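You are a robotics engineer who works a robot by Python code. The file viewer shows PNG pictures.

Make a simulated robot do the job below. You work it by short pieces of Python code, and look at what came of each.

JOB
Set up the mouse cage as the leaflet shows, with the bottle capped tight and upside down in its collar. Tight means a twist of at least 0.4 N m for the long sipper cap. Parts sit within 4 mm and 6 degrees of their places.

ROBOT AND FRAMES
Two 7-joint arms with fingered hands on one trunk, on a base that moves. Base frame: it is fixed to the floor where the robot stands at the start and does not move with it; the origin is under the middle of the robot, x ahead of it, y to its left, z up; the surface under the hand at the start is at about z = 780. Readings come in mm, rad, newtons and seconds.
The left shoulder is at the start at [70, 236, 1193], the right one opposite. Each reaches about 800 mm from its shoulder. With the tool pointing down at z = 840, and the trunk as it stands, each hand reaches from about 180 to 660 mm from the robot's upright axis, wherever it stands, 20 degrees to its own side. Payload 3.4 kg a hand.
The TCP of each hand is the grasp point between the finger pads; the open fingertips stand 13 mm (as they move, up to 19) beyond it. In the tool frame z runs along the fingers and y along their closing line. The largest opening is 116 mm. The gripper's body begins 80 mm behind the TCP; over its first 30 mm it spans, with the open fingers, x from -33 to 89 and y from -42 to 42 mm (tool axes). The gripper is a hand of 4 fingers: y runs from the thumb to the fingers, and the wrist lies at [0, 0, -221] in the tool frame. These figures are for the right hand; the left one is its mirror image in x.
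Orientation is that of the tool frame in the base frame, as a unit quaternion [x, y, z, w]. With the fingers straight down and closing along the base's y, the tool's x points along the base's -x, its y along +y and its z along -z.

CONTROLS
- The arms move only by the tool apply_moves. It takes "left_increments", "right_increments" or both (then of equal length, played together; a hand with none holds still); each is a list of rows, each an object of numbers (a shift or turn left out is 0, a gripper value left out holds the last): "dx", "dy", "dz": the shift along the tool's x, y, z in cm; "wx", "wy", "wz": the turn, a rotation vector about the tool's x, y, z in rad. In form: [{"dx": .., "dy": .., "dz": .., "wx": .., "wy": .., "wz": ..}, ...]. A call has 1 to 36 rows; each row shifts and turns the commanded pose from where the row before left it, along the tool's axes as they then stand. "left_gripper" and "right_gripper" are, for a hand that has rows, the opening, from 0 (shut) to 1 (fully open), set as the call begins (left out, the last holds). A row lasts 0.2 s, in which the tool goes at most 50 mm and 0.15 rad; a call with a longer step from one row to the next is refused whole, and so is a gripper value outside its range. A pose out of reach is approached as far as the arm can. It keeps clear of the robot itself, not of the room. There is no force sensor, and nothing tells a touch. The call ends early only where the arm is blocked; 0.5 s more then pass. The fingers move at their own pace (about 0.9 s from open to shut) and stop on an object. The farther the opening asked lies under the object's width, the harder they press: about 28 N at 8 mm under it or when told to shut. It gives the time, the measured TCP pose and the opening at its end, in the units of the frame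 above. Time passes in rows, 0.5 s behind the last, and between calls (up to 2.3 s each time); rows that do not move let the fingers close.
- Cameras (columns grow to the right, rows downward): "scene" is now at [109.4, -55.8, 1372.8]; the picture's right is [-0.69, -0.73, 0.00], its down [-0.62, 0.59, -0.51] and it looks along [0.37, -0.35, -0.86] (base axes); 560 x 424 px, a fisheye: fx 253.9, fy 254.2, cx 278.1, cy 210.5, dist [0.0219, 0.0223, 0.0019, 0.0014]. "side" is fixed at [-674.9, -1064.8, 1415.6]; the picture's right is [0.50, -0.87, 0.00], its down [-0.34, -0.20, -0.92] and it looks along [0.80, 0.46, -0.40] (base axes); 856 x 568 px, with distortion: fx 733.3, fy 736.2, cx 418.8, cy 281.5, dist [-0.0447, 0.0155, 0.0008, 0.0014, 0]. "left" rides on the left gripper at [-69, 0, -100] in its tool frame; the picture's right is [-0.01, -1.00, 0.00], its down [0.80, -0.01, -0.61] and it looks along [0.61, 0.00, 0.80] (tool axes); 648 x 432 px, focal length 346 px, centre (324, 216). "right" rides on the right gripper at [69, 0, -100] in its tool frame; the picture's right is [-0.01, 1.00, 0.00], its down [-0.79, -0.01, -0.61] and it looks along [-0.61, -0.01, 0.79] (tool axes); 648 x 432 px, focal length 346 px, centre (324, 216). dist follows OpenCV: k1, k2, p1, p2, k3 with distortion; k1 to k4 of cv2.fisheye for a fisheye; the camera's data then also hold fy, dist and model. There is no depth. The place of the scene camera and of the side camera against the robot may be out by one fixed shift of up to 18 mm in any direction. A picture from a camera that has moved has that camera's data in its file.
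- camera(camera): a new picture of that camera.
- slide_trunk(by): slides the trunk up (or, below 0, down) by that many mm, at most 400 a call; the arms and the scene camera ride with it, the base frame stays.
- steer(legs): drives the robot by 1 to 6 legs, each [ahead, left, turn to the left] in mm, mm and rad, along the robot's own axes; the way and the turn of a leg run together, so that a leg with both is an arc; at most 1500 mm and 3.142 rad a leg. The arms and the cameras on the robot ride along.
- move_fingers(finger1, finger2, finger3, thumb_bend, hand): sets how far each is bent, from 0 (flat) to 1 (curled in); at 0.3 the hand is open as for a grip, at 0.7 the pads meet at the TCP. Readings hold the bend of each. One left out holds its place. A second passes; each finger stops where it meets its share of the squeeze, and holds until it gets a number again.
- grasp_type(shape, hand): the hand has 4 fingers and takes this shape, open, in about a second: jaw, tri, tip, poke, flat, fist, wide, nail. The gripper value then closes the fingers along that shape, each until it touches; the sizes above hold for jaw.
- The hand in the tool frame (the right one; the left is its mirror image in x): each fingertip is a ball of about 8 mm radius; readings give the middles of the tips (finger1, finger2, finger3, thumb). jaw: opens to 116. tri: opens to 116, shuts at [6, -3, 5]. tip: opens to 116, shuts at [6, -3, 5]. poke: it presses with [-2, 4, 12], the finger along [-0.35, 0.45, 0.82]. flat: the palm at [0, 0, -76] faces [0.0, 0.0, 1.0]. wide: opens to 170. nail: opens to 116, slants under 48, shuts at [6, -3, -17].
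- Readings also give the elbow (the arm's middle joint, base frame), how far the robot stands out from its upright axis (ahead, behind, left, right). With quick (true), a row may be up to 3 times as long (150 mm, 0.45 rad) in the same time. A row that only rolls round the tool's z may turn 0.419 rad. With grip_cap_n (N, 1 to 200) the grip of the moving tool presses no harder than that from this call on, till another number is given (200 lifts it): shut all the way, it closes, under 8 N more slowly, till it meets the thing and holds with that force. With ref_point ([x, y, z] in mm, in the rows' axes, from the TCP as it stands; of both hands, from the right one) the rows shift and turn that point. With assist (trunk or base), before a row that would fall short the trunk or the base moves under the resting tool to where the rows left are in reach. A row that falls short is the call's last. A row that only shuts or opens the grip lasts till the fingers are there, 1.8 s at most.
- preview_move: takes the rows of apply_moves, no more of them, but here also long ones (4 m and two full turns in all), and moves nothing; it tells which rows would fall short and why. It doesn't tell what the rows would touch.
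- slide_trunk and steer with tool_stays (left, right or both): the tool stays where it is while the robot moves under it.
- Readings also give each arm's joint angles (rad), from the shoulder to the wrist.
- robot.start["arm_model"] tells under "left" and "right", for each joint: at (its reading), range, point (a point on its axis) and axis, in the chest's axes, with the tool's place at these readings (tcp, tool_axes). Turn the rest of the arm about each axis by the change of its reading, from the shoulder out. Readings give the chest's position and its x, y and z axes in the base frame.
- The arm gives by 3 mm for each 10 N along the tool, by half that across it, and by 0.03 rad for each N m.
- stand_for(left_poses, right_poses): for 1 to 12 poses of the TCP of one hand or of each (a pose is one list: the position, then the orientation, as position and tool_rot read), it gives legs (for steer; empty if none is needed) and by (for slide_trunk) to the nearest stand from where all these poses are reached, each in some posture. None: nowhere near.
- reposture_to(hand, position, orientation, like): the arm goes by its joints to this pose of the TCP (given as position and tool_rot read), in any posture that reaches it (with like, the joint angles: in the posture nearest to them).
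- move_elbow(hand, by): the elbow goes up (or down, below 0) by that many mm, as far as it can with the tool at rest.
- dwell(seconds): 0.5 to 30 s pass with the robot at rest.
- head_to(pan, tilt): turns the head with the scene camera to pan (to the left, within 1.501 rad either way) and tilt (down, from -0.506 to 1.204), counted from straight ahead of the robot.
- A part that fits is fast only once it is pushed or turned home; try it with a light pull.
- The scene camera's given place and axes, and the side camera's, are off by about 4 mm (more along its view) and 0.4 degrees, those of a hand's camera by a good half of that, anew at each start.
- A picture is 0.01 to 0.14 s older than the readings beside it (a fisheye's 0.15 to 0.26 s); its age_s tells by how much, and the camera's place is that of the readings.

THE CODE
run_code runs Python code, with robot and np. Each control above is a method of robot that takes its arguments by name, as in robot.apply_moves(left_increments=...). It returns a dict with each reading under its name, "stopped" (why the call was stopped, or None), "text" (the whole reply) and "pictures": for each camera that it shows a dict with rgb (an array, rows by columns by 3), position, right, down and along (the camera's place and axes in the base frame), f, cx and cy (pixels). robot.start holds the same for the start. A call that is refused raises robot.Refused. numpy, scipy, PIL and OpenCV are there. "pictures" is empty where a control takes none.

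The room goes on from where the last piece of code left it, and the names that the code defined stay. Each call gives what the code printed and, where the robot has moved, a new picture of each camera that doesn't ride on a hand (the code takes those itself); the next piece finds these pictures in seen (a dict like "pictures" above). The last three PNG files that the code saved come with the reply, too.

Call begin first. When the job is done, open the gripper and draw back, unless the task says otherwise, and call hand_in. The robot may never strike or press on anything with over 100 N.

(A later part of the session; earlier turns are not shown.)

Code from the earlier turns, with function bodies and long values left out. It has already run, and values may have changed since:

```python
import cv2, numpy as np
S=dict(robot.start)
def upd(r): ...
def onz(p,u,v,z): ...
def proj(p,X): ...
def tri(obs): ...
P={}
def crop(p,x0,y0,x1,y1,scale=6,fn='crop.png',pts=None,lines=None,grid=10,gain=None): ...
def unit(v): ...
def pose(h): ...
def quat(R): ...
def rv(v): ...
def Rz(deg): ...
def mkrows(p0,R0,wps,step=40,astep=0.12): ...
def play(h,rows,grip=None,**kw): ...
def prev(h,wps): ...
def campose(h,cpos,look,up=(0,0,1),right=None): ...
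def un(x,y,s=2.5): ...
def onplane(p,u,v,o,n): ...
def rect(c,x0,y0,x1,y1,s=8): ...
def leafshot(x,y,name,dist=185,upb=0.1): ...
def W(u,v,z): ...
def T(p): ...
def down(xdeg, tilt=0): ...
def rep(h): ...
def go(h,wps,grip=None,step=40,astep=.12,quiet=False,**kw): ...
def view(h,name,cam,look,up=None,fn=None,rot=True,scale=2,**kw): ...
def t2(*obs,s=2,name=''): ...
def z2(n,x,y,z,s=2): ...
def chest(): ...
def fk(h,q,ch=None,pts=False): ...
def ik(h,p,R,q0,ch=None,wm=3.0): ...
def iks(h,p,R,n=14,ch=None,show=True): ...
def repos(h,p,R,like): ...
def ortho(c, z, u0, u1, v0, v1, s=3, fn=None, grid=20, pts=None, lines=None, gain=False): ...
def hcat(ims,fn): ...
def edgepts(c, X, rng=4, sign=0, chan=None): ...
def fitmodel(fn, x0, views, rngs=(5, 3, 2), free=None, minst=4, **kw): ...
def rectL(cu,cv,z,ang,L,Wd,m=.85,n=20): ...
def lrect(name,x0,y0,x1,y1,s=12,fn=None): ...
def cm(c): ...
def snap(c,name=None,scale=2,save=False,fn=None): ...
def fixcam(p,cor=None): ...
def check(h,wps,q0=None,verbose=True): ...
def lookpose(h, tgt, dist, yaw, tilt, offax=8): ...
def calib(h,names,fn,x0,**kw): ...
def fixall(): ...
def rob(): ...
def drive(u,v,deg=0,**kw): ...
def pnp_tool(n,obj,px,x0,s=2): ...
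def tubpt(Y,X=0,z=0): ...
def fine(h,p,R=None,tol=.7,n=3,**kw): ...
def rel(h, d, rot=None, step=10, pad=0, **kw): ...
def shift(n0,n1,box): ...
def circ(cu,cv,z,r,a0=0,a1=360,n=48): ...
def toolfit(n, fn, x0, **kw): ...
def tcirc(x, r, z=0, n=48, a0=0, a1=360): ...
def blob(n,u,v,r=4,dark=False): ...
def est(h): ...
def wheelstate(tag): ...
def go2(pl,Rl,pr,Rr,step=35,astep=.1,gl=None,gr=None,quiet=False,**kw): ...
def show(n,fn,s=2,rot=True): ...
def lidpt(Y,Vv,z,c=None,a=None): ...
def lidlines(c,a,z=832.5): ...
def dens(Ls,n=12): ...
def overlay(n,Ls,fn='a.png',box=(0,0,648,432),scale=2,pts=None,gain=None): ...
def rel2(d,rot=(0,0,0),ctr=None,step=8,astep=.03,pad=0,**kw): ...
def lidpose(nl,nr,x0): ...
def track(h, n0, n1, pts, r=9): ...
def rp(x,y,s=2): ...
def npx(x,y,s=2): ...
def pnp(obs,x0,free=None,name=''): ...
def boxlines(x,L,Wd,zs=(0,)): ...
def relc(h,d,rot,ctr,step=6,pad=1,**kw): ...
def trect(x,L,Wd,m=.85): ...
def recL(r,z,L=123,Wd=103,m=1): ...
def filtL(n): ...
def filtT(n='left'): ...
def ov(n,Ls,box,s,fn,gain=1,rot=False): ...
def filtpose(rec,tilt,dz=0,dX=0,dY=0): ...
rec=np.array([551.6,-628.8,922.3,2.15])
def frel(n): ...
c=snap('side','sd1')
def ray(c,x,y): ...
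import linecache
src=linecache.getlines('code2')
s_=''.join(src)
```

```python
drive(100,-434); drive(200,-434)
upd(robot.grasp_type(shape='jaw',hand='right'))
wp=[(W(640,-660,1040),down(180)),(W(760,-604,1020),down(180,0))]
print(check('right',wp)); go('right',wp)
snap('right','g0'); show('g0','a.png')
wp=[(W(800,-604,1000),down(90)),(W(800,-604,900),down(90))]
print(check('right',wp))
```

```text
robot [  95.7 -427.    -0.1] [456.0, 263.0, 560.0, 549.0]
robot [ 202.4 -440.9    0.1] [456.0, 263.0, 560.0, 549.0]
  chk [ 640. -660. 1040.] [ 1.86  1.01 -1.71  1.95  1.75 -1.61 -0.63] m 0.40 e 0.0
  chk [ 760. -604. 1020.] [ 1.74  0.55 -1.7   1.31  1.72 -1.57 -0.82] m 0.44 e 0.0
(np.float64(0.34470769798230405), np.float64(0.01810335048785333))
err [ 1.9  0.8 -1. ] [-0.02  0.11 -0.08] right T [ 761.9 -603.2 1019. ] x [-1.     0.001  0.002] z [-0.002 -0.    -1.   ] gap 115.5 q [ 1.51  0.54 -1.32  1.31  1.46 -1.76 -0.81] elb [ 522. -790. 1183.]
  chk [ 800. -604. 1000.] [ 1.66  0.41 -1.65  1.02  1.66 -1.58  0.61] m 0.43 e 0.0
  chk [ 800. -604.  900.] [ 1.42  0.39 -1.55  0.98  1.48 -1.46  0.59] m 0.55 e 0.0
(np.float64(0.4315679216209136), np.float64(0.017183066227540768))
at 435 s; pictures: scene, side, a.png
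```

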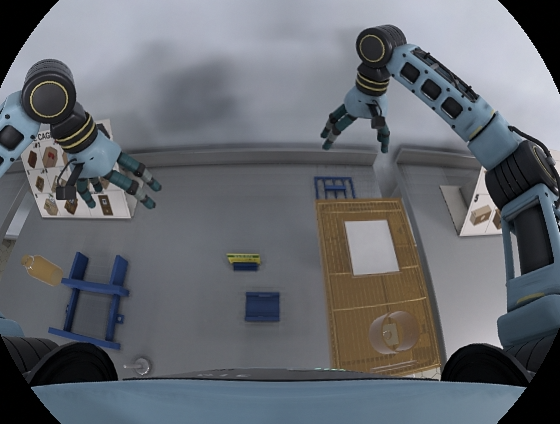

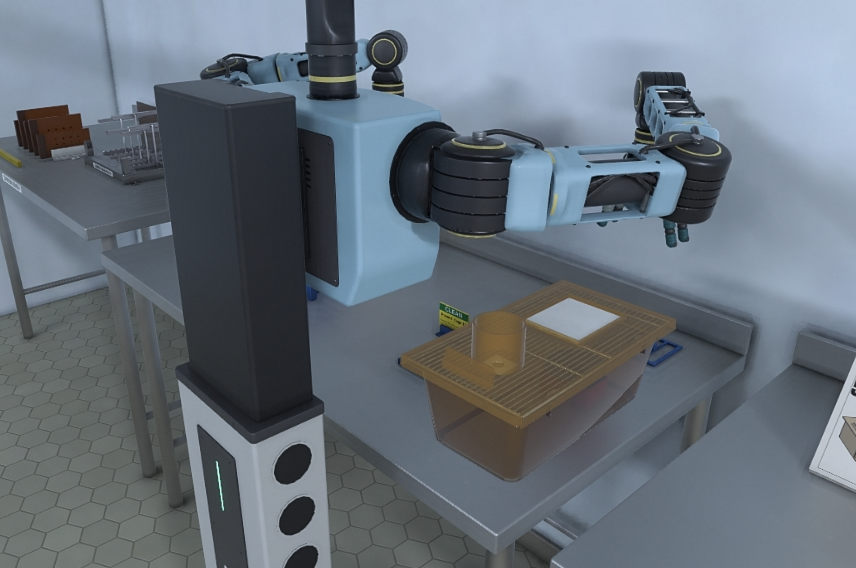

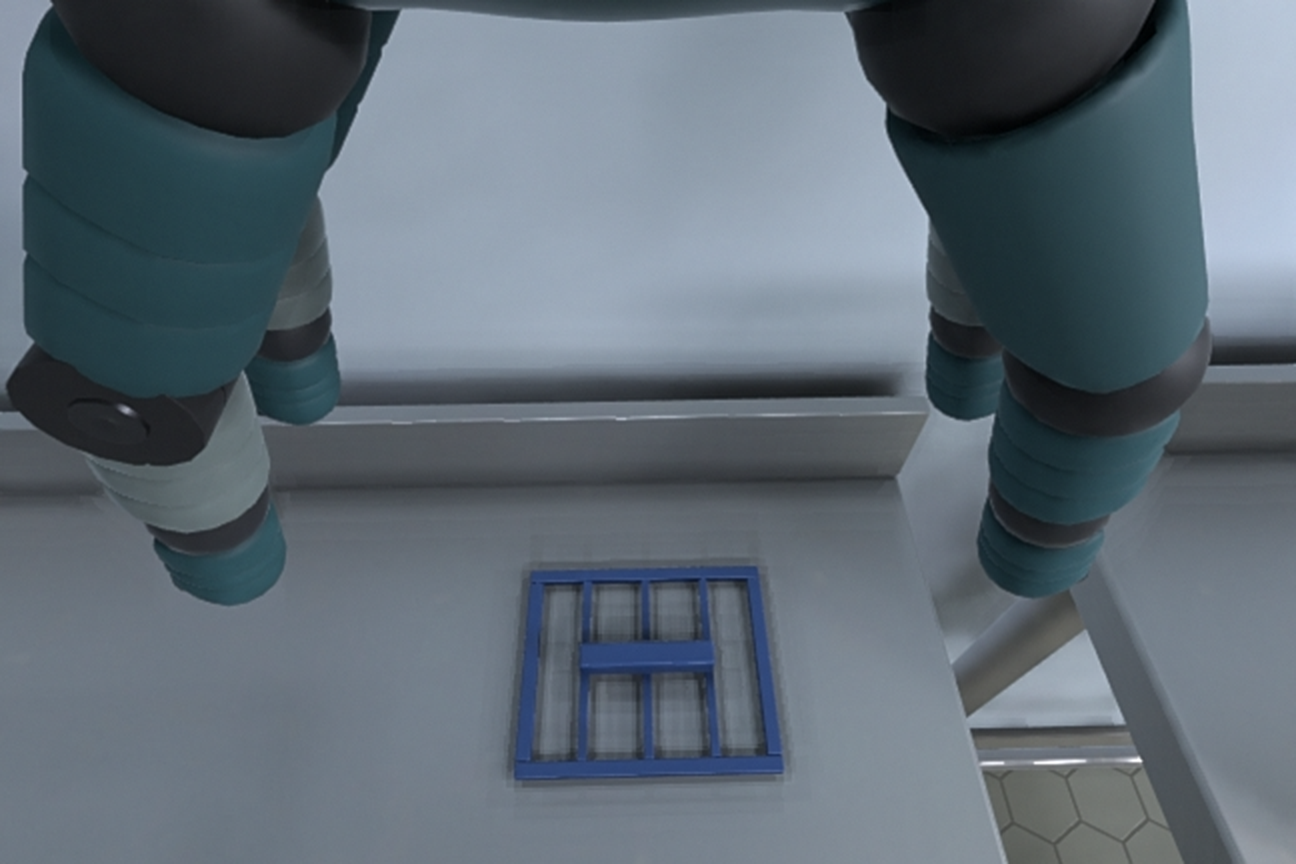

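```python
go('right',[(W(800,-590,1000),down(90)),(W(800,-575,930),down(90))])
snap('right','g1'); show('g1','a.png')
go('right',[(W(800,-604,850),down(90))],step=20)
snap('right','g2'); show('g2','b.png')
```

```text
err [-2.6  0.6  0.3] [-0.2  -0.28  0.1 ] right T [ 797.4 -574.4  930.3] x [-0.002  1.    -0.004] z [ 0.005 -0.004 -1.   ] gap 115.5 q [ 1.36  0.33 -1.33  1.01  1.31 -1.6   0.65] elb [ 536. -737. 1150.]
err [ 0.6 -0.6 -0.2] [ 0.25 -0.04  0.2 ] right T [ 800.6 -604.6  849.8] x [-0.003  1.     0.004] z [ 0.001  0.004 -1.   ] gap 115.5 q [ 1.23  0.34 -1.34  0.91  1.26 -1.45  0.55] elb [ 524. -739. 1114.]
at 441 s; pictures: scene, side, a.png, b.png
```

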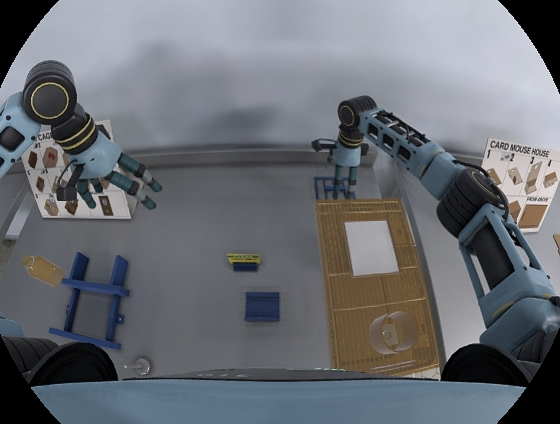

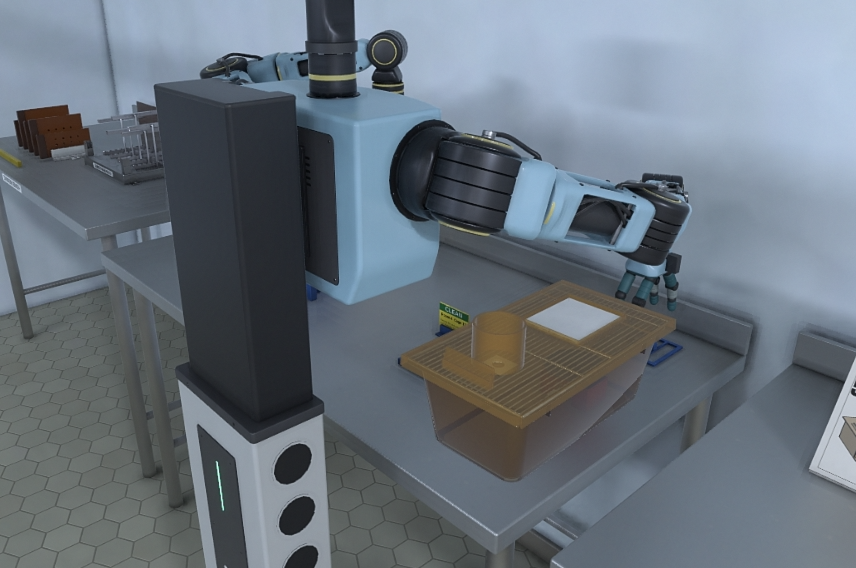

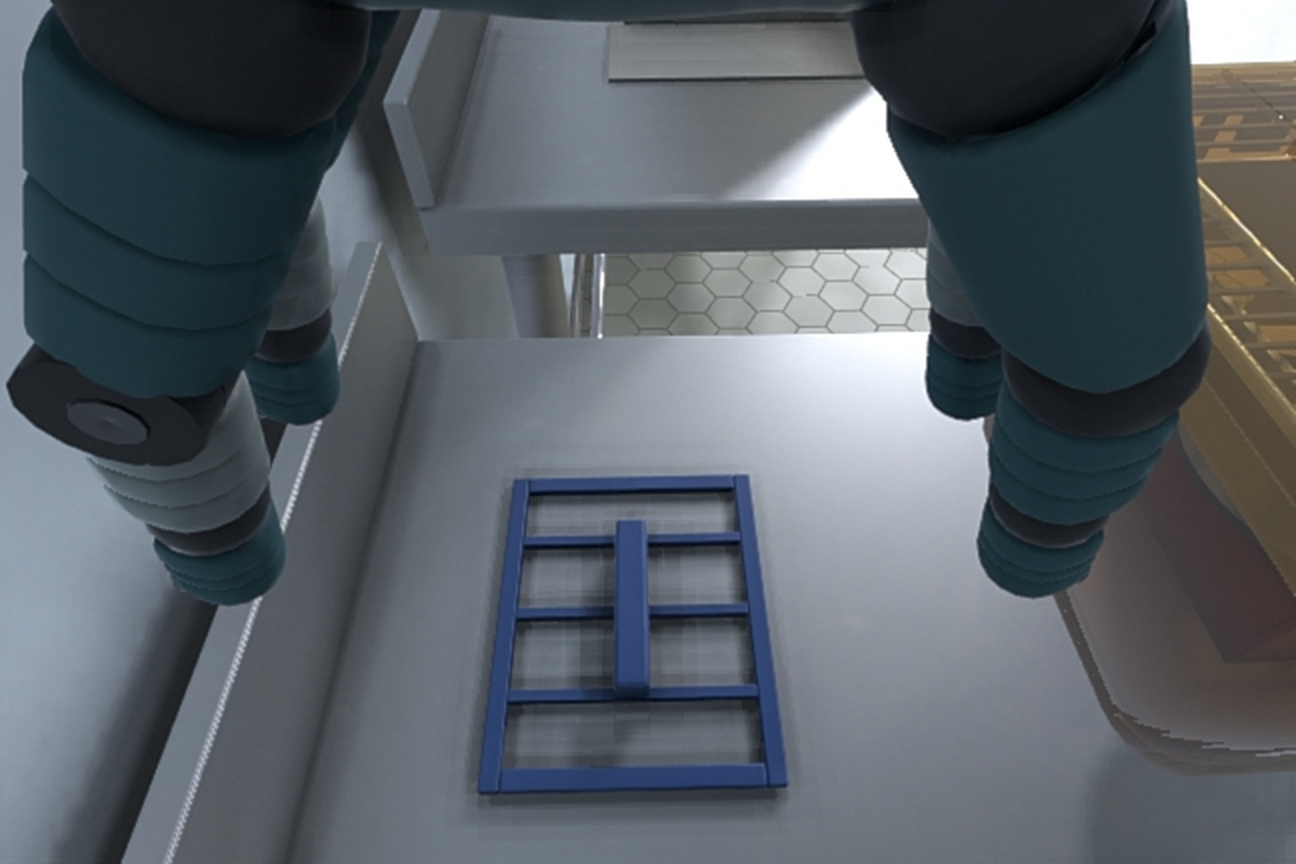

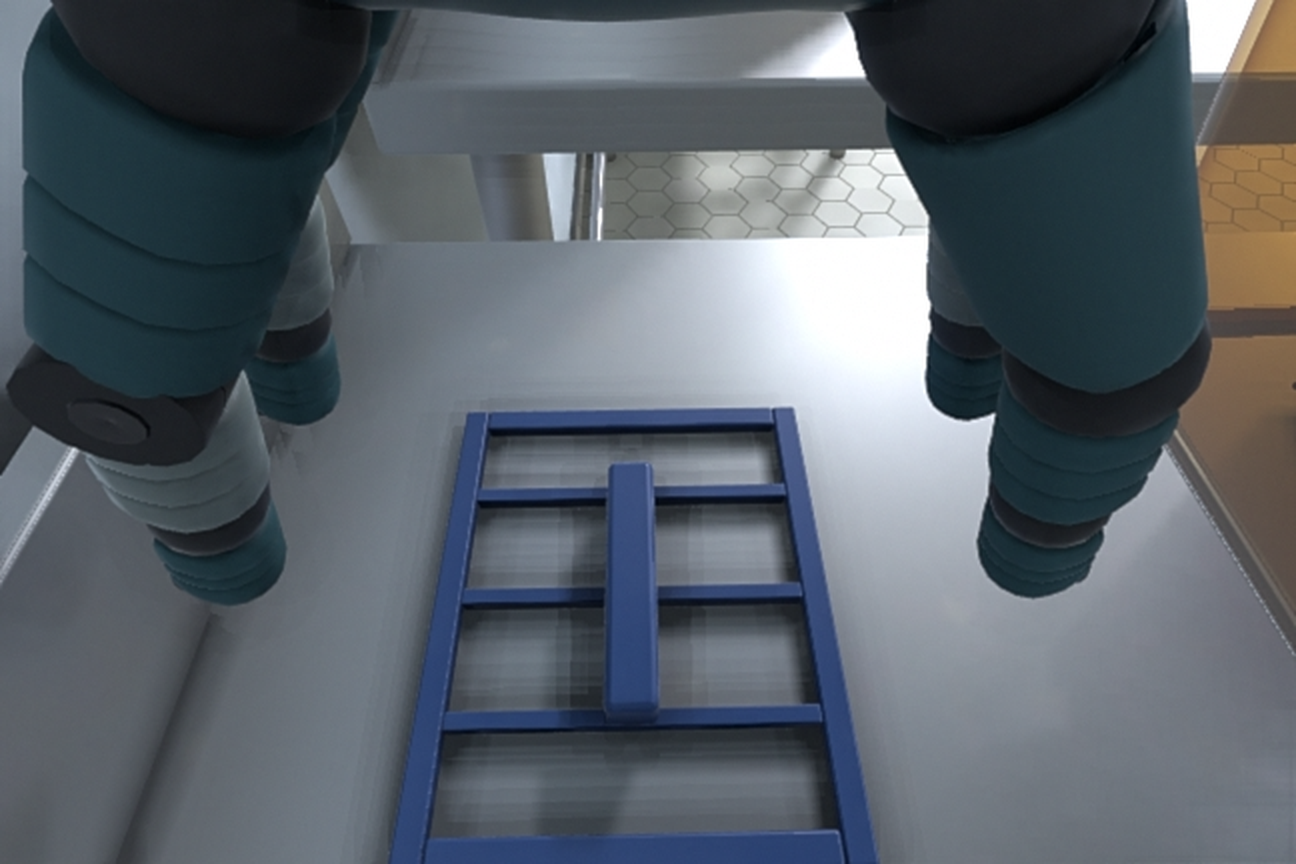

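```python
def t2r(*obs,**kw): return t2(*[(n,1295-x,863-y) for n,x,y in obs],**kw)
a=t2r(('g0',757,567),('g1',514,479),('g2',467,413),name='far right')
b=t2r(('g0',783,770),('g1',748,475),('g2',793,407),name='near right')
c_=t2r(('g0',531,571),('g1',479,791),name='far left')
d=t2r(('g0',515,776),('g1',788,785),name='near left')
print(np.linalg.norm(a-b),np.linalg.norm(a-c_),(a+b+c_+d)/4)
t2r(('g0',711,641),('g1',617,521),('g2',610,464),name='handle far right')
t2r(('g0',713,664),('g1',645,520),('g2',652,463),name='handle near right')
t2r(('g0',582,645),('g1',615,685),('g2',607,708),name='handle far left')
t2r(('g0',581,667),('g1',648,684),('g2',658,707),name='handle near left')
fr=fitmodel(lambda x:rectL(x[0],x[1],x[2],x[3],x[4],x[5]),[803,-604,784,91,120,100],['g0','g1',('g2',[1,2,3])])
```

```text
far right [ 852.4 -664.7  783.7] [-0.2  0.6] [-0.3 -0.6] [-0.3  0.3]
near right [ 753.4 -665.2  785. ] [ 0.1 -0.3] [ 0.2 -0.1] [0.1 0.5]
far left [ 850.5 -545.4  784. ] [ 0.1 -0. ] [0.1 0.1]
near left [ 751.9 -547.   784. ] [ 0.7 -0.7] [0.9 0.9]
99.06626222041032 119.30307048179618 [ 802.065 -605.596  784.192]
handle far right [ 807.5 -636.5  796.8] [-0.1  0.2] [-0.1 -0.3] [-0.1  0.3]
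handle near right [ 796.6 -636.7  796.9] [-0.1  0.1] [-0.3 -0.3] [0.3 0.4]
handle far left [ 806.9 -575.1  794.2] [ 0.1 -0.1] [-0.2 -0.3] [0.6 0.7]
handle near left [ 796.  -575.1  795.2] [ 0.3 -0.3] [-0.  -0.2] [0.7 1. ]
fit [ 801.98 -605.73  783.82   90.86  119.16   99.73] mad 0.23 {'g0': [-0.4, -0.7, 0.2, 0.0], 'g1': [0.1, -0.1, -0.7, -0.9], 'g2': [0.2, 0.0, 0.2]}
at 441 s; pictures: none, as the robot has not moved
```

```python
def tips(h):
    p,R=pose(h); f=S[h+'_fingertips']; f=np.array(list(f.values()) if isinstance(f,dict) else f,float)
    return f
go('right',(W(802,-605.7,830),down(90.85)),grip=0.22,step=10,grip_cap_n=200)
play('right',[dict(dx=0)]*5); rep('right'); print(S['right_fingertips']); p,R=pose('right'); f=tips('right'); print(((f-p)@R).round(1))
snap('right','g3'); show('g3','a.png')
```

```text
err [ 0.7  0.7 -0.1] [-0.19  0.13 -0.17] right T [ 802.7 -605.   829.9] x [-0.012  1.    -0.003] z [-0.002 -0.003 -1.   ] gap 69.1 q [ 1.21  0.31 -1.35  0.84  1.24 -1.42  0.51] elb [ 528. -731. 1110.]
right T [ 802.8 -605.1  829.9] x [-0.012  1.    -0.003] z [-0.002 -0.003 -1.   ] gap 23.4 q [ 1.21  0.31 -1.35  0.84  1.24 -1.42  0.51] elb [ 528. -731. 1110.]
[[18.5, 21.3, 5.0], [-18.5, 21.0, 4.4], [-19.4, -20.7, 5.7], [18.9, -20.3, 5.1]]
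[[ 643.1 -782.5  824.7]
 [ 631.6 -817.6  825.4]
 [ 591.6 -805.9  824.2]
 [ 603.6 -769.5  824.7]]
at 443 s; pictures: scene, side, a.png
```

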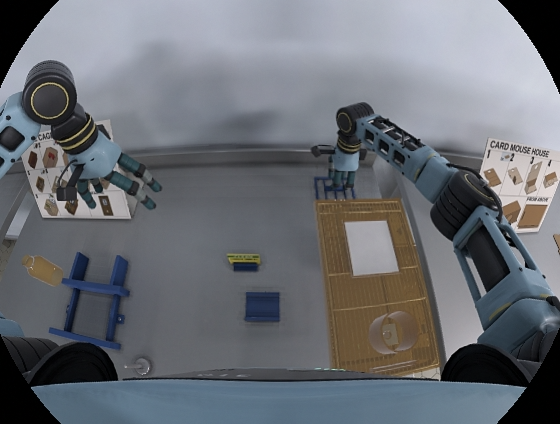

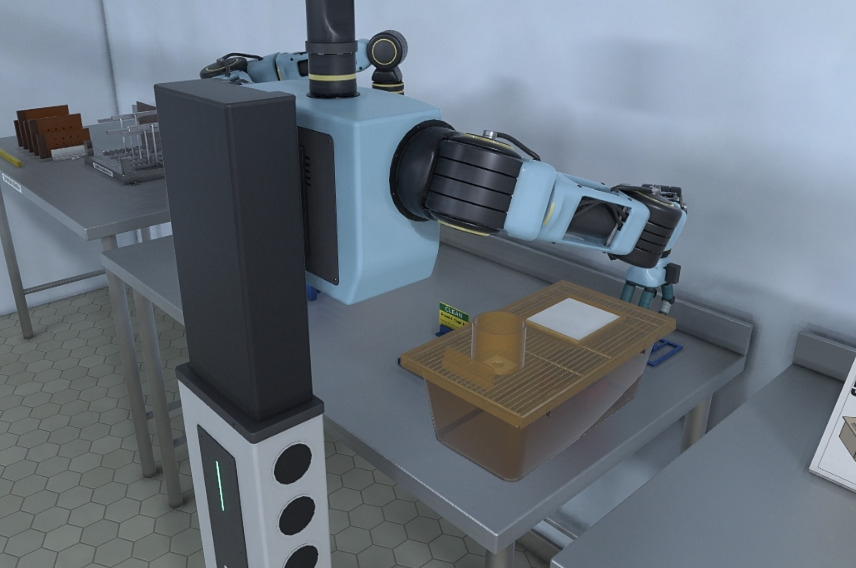

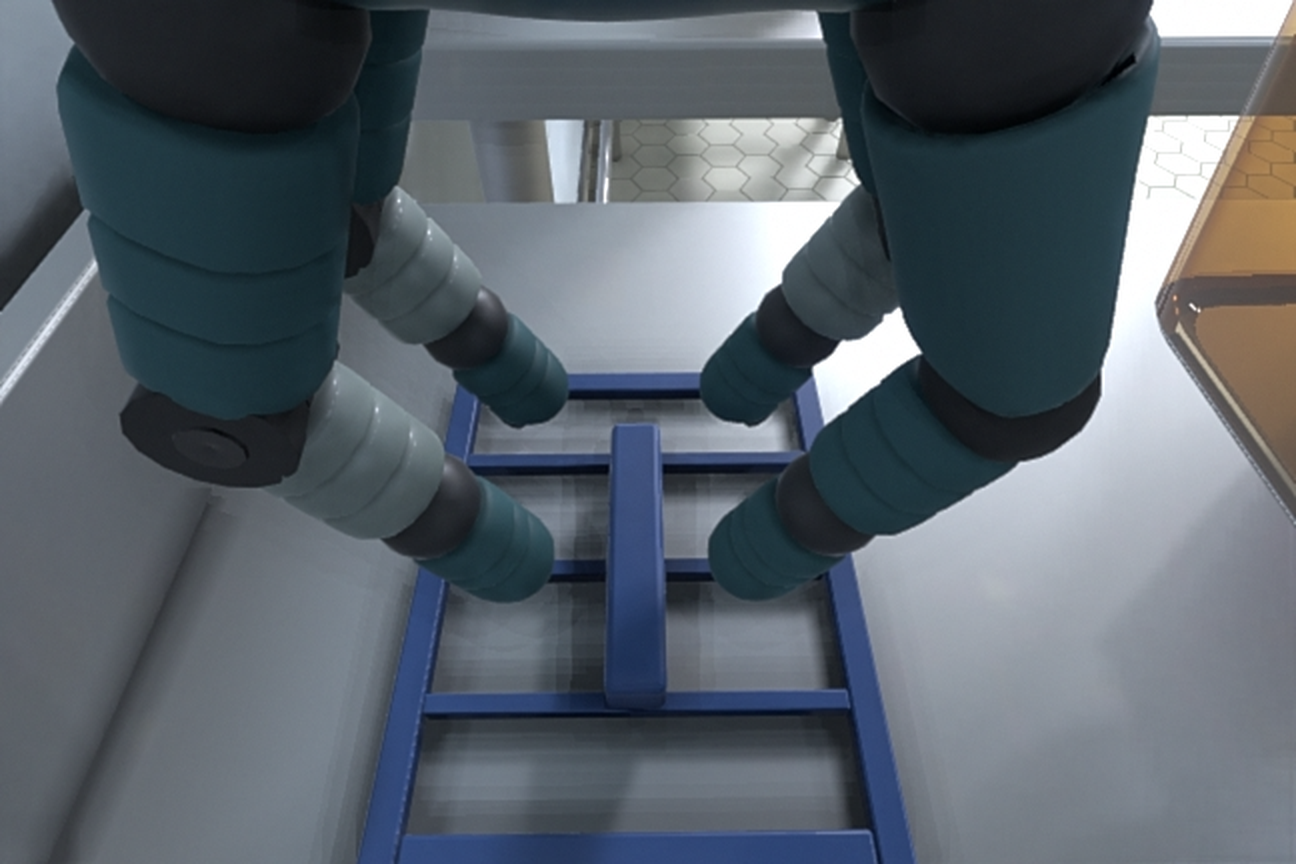

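```python
go('right',(W(801.8,-605.7,806),down(90.85)),step=10)
go('right',(W(801.8,-605.7,796.3),down(90.85)),step=4); fine('right',W(801.8,-605.7,796.3),down(90.85),n=1)
snap('right','g4'); show('g4','a.png'); print(T(P['g4']['tool'][0]))
play('right',[dict(dx=0)]*6,0.0,grip_cap_n=14); rep('right'); print(S['right_fingertips'])
snap('right','g5'); show('g5','b.png')
```

```text
err [-0.8 -1.8  1.1] [-0.19  0.13 -0.17] right T [ 801.  -607.5  807.1] x [-0.012  1.    -0.003] z [-0.002 -0.003 -1.   ] gap 23.5 q [ 1.18  0.27 -1.35  0.77  1.23 -1.37  0.48] elb [ 528. -721. 1101.]
err [ 1.3  0.8 -2.2] [ 0.03 -0.16  0.24] right T [ 803.1 -604.9  794.1] x [-0.019  1.     0.   ] z [ 0.003  0.    -1.   ] gap 23.5 q [ 1.16  0.25 -1.35  0.72  1.22 -1.34  0.45] elb [ 526. -717. 1095.]
fine err [-1.   2.4  1.6] [ 0.05 -0.32  0.33]
[ 801.444 -604.071  796.495]
right T [ 800.8 -603.6  797.6] x [-0.019  1.     0.001] z [ 0.006  0.001 -1.   ] gap 8.6 q [ 1.16  0.26 -1.35  0.75  1.22 -1.34  0.46] elb [ 524. -716. 1094.]
[[18.9, 10.8, 5.1], [-18.7, 11.5, 3.5], [-19.2, -11.1, 4.1], [18.3, -10.8, 4.6]]
at 448 s; pictures: scene, side, a.png, b.png
```

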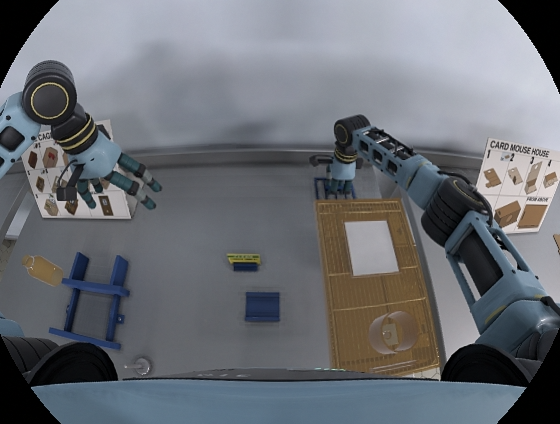

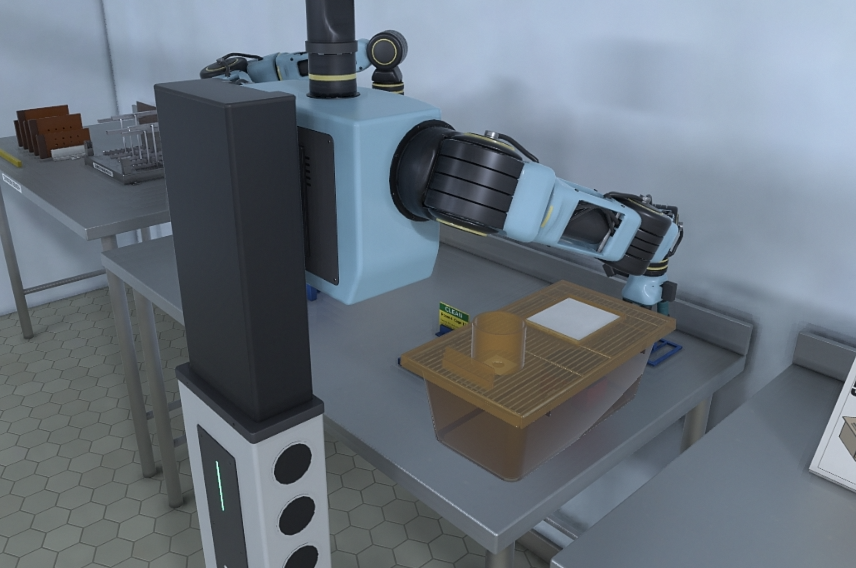

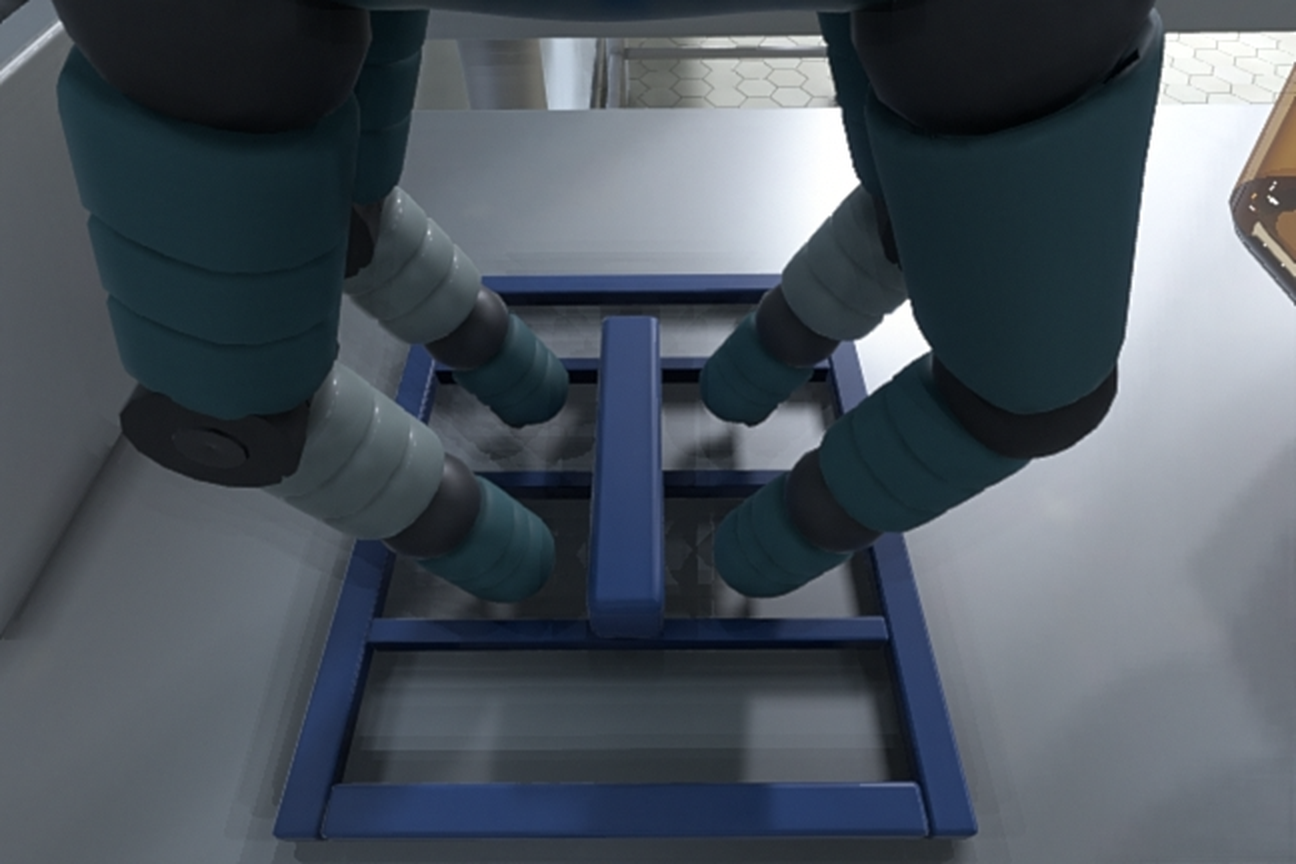

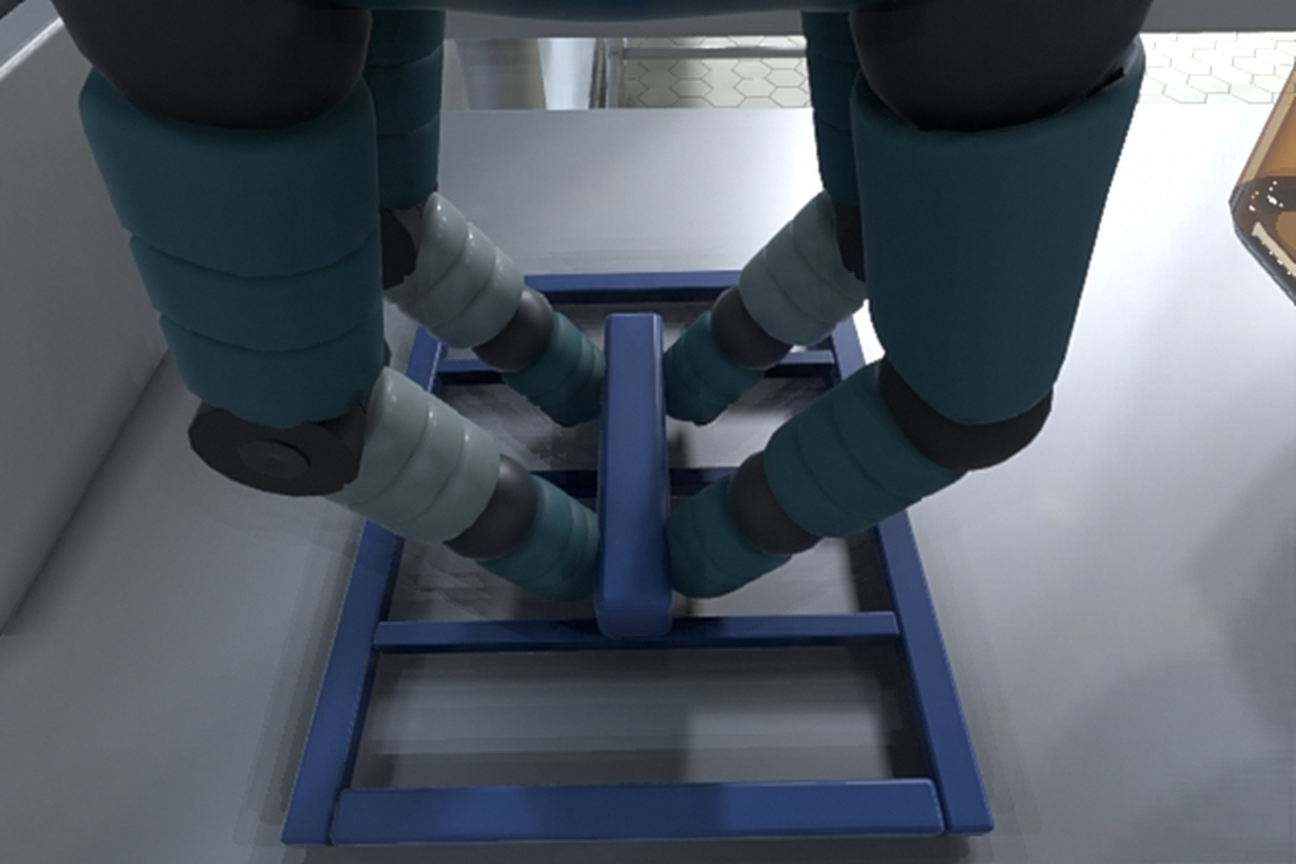

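```python
rel('right',(0,0,25),step=8)
go('right',(W(795,-605,900),down(90.85)),step=20)
snap('right','g6'); show('g6','a.png'); rep('right')
t,R=P['g5']['tool']; x0=np.r_[R.T@(W(802,-605.7,784)-t),0,0,0]; print(x0)
def frl(x):
    R=rv(np.radians(x[3:6])); Ls=[]
    t=np.linspace(0,1,14)[:,None]
    for a,b in [((59.7,-45),(59.7,45)),((10,49.8),(56,49.8)),((10,-49.8),(56,-49.8)),((-59.7,-25),(-59.7,25))]:
        L=np.array(a)*(1-t)+np.array(b)*t; Ls.append(np.c_[L,np.zeros(len(L))]@R.T+x[:3])
    return Ls
fx=toolfit('g6',frl,x0,rngs=(8,5,3,2))
t,R=P['g6']['tool']; overlay('g6',[T(L@R.T+t) for L in trect(fx,119.4,99.6,1)],'b.png')
```

```text
rel [ 0  0 25] -> [ 0.3 -1.2 23.8] at [ 801.1 -604.8  821.4] rot [-0.08  0.48 -0.48] gap 8.6
err [ 1.1 -1.7 -0.4] [ 0.37 -0.27  0.24] right T [ 796.1 -606.7  899.6] x [-0.019  1.     0.006] z [ 0.005  0.007 -1.   ] gap 8.6 q [ 1.3   0.42 -1.32  1.06  1.29 -1.56  0.59] elb [ 526. -758. 1131.]
right T [ 796.1 -606.7  899.6] x [-0.019  1.     0.006] z [ 0.005  0.007 -1.   ] gap 8.6 q [ 1.3   0.42 -1.32  1.06  1.29 -1.56  0.59] elb [ 526. -758. 1131.]
[-1.361  0.487 12.244  0.     0.     0.   ]
fit [-0.3  -0.84 11.3   1.05 -0.32 -0.25] mad 0.17 {'g6': [0.1, 0.1, -0.0, -0.0]}
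at 451 s; pictures: scene, side, a.png, b.png
```

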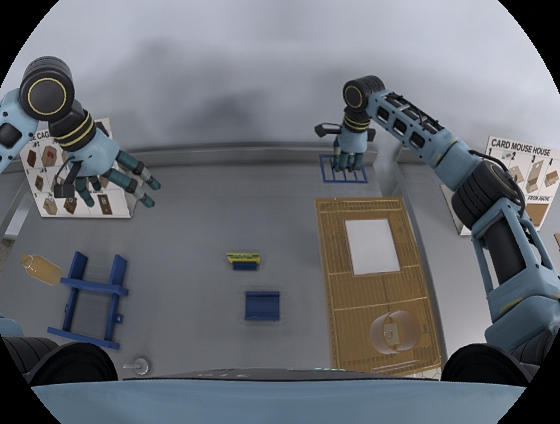

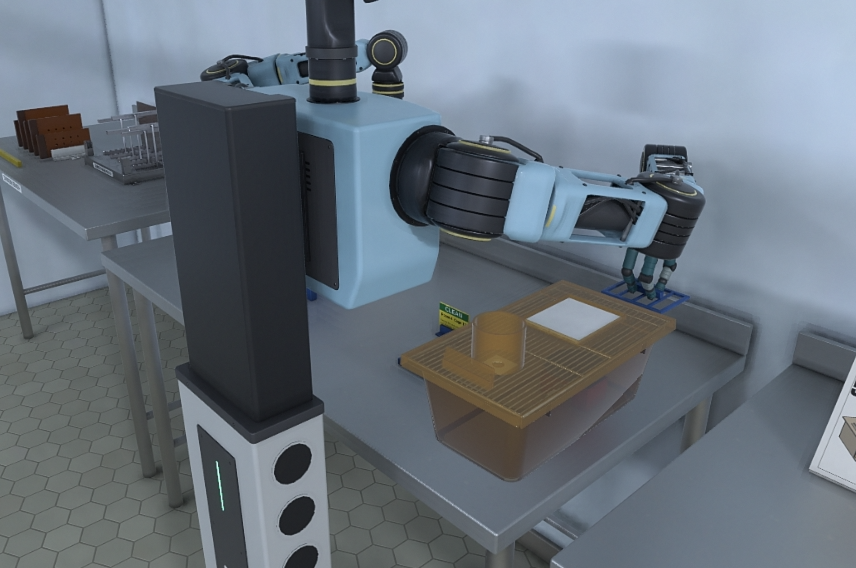

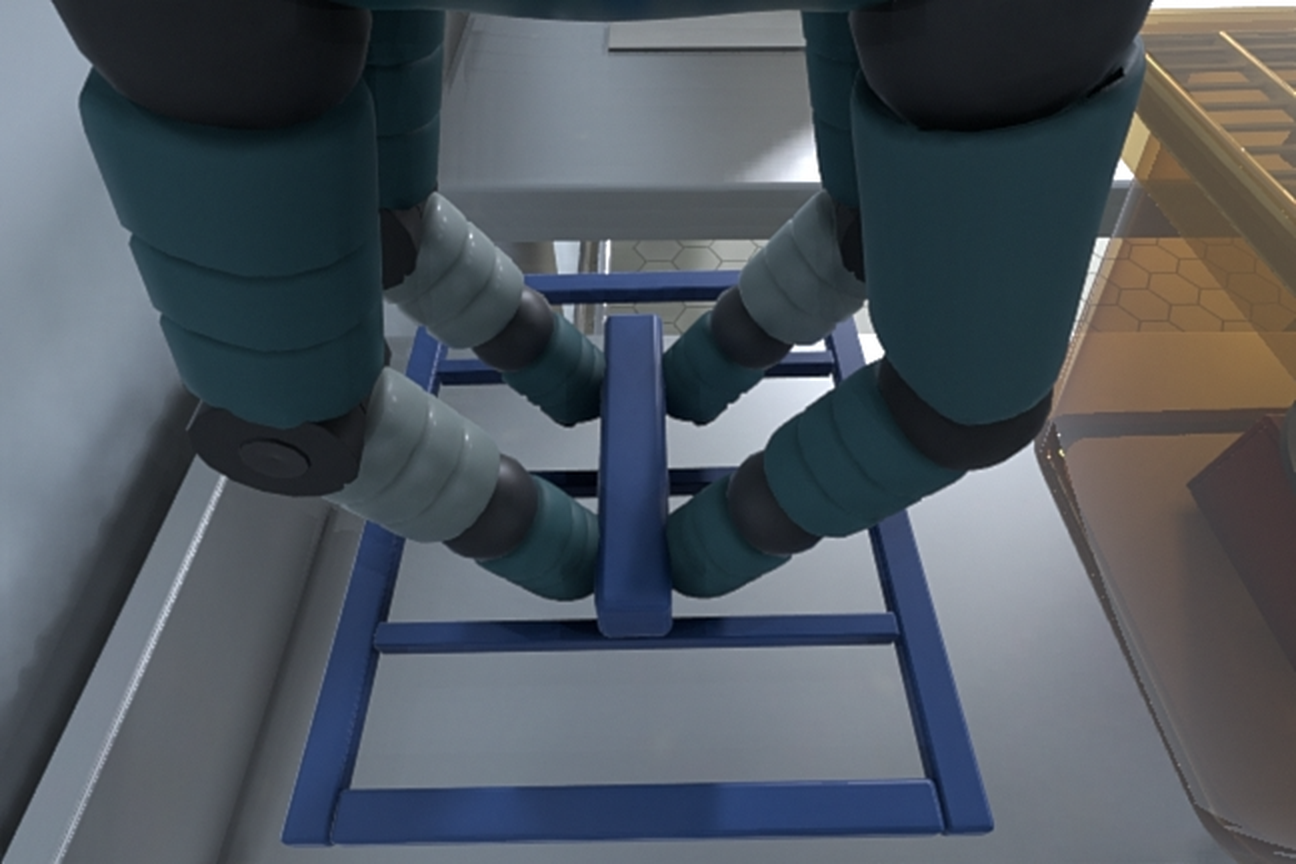

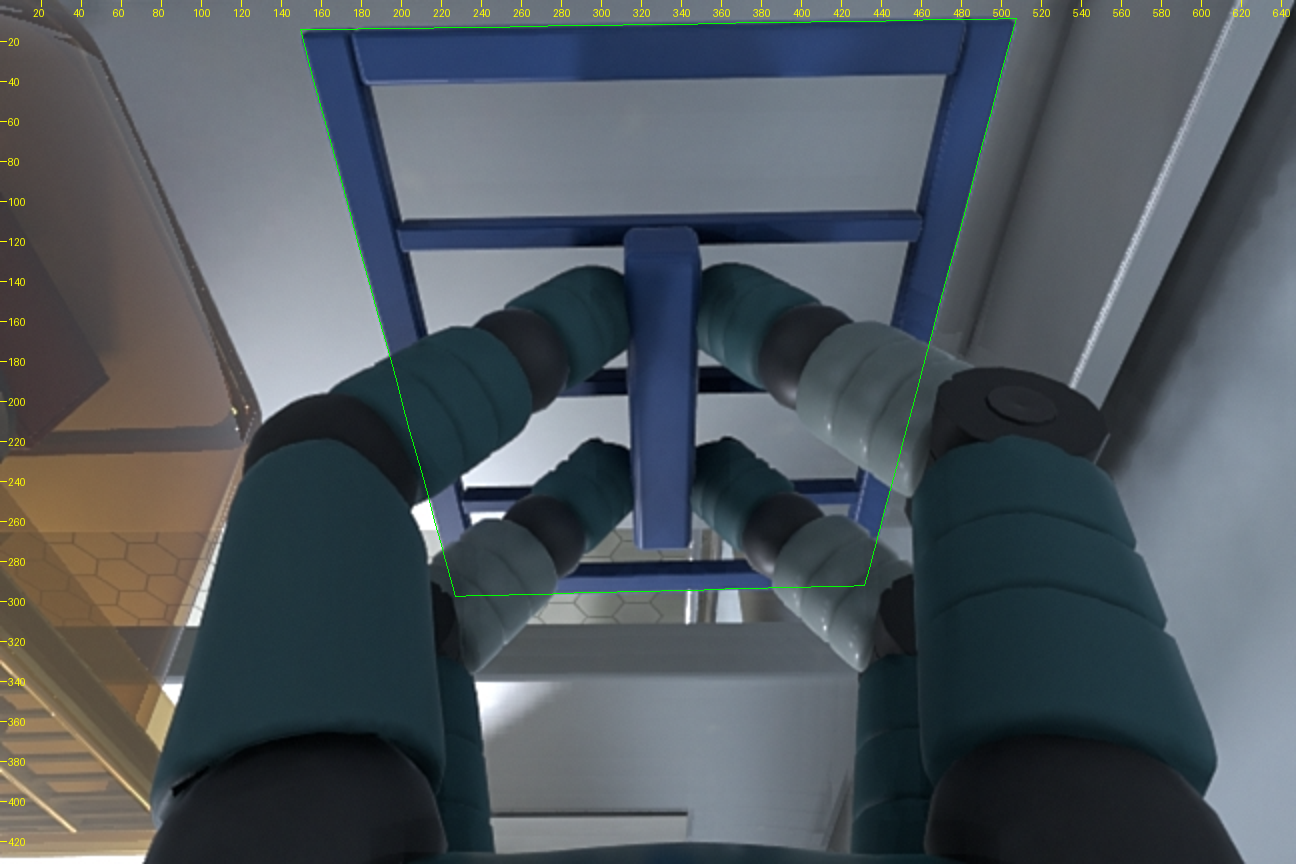

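```python
go('right',(W(780,-610,1030),down(90.85)),step=30)
drive(100,-441)
def frpose(rec,dz=0,dX=0,dY=0):
    Rf=down(rec[3]+180); Rt=Rf@rv(np.radians(fx[3:6])).T
    c=W(*(rec[:3]+Rz(rec[3])@np.array([dX,dY,7+dz])))
    return c-Rt@fx[:3],Rt
wp=[(W(600,-629,1020),down(150)),frpose(rec,50)]
print(check('right',wp)); go('right',wp,step=25,astep=.1)
snap('right','h0'); overlay('h0',recL(rec,930.3,122,102),'a.png')
wl=lookpose('left',(552,-580,935),240,-85,66,2); print(T(wl[0]).round(),T(wl[1][:,2]).round(2),check('left',[(W(500,-330,1060),down(-30)),wl]))
```

```text
err [-4.   0.   2.2] [-0.09  0.07  0.24] right T [ 776.  -610.  1032.2] x [-0.019  1.    -0.002] z [-0.001 -0.002 -1.   ] gap 8.6 q [ 1.48  0.48 -1.23  1.2   1.38 -1.82  0.67] elb [ 528. -775. 1182.]
robot [ 100.5 -438.9    0.5] [628.0, 263.0, 560.0, 411.0]
  chk [ 600. -629. 1020.] [ 1.79  0.79 -1.71  1.67  1.73 -1.57 -0.17] m 0.44 e 0.0
  chk [ 551. -628.  991.] [ 1.71  0.92 -1.68  1.91  1.67 -1.53 -0.61] m 0.48 e 0.0
(np.float64(0.422554322341556), np.float64(0.016371105753757456))
err [-2.6  1.3  0.7] [ 0.32 -0.11  0.23] right T [ 548.8 -626.9  991.3] x [-0.999 -0.037  0.003] z [-0.004  0.024 -1.   ] gap 8.0 q [ 1.3   0.89 -1.21  1.92  1.48 -1.75 -0.61] elb [ 362. -870. 1156.]
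  chk [ 500. -330. 1060.] [ 1.95  0.68 -1.71  1.98  1.88 -1.55 -0.82] m 0.45 e 0.0
  chk [ 542. -474.  981.] [ 1.32  0.54 -1.38  1.83  1.5  -1.17 -1.82] m 0.68 e 0.0
[ 542. -474.  981.] [ 0.05 -0.51 -0.86] (np.float64(0.3800420045717945), np.float64(0.018518361883792737))
at 458 s; pictures: scene, side, a.png
```

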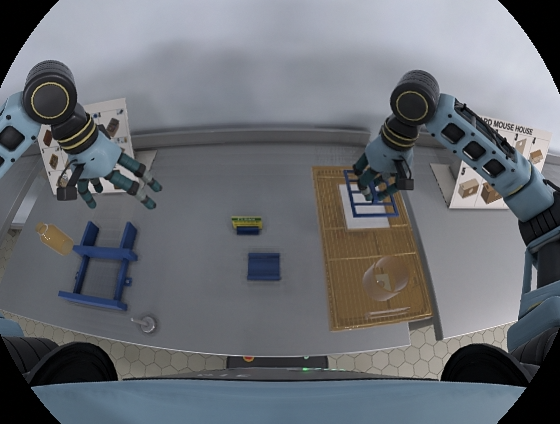

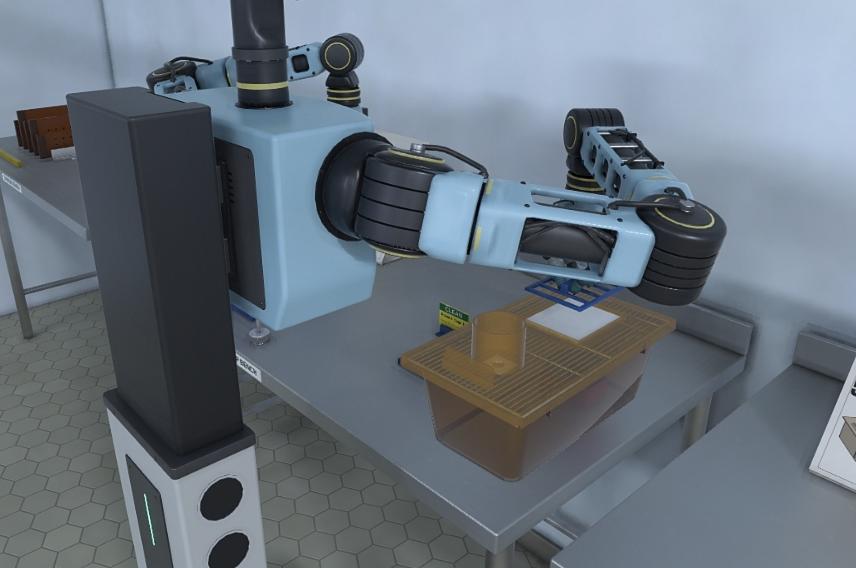

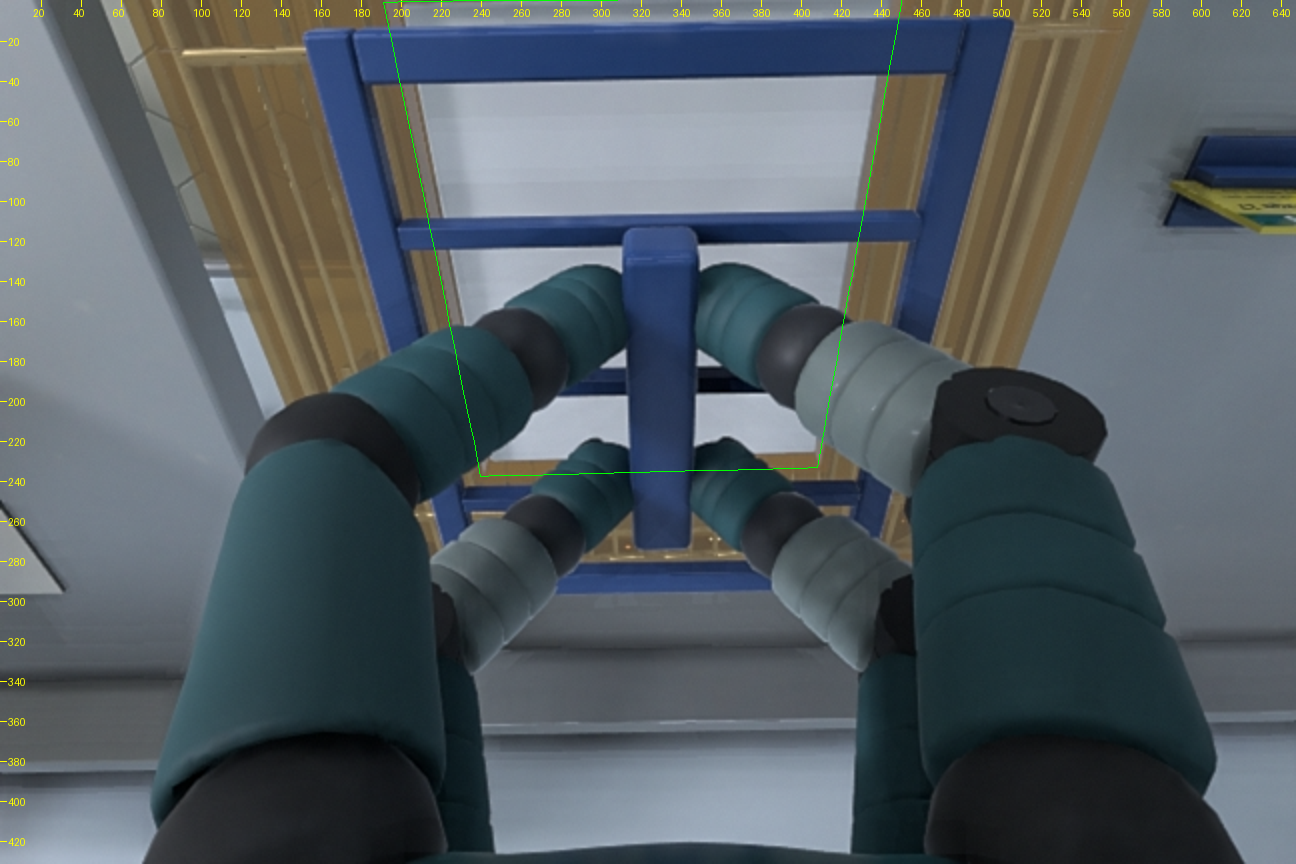

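```python
upd(robot.grasp_type(shape='wide',hand='left'))
go('left',[(W(500,-330,1060),down(-30)),wl])
snap('left','l0'); 
def frT(n):
    t,R=P[n]['tool']; return [T(L@R.T+t) for L in trect(fx,119.4,99.6,1)]
ov('l0',recL(rec,930.3,122,102)+frT('h0'),(190,150,450,330),5,'a.png',gain=None)
go('right',frpose(rec,35,-30),step=20); snap('right','h1'); overlay('h1',recL(rec,930.3,122,102),'b.png')
snap('left','l1'); ov('l1',[],(190,150,450,330),5,'c.png',gain=None)
```

```text
err [-0.5 -0.1  1.8] [ 0.26 -0.2  -0.15] left T [ 541.3 -473.8  983.1] x [ 0.063 -0.859  0.507] z [ 0.048 -0.505 -0.862] gap 164.6 q [ 1.36  0.56 -1.42  1.86  1.52 -1.14 -1.81] elb [ 411.  -79. 1151.]
err [-0.  -2.6  0.1] [-0.08  0.17  0.12] right T [ 521.3 -631.9  975.7] x [-0.999 -0.035  0.008] z [-0.009  0.017 -1.   ] gap 8.0 q [ 1.31  0.96 -1.25  2.05  1.49 -1.72 -0.55] elb [ 346. -884. 1153.]
at 464 s; pictures: scene, side, a.png, b.png, c.png
```

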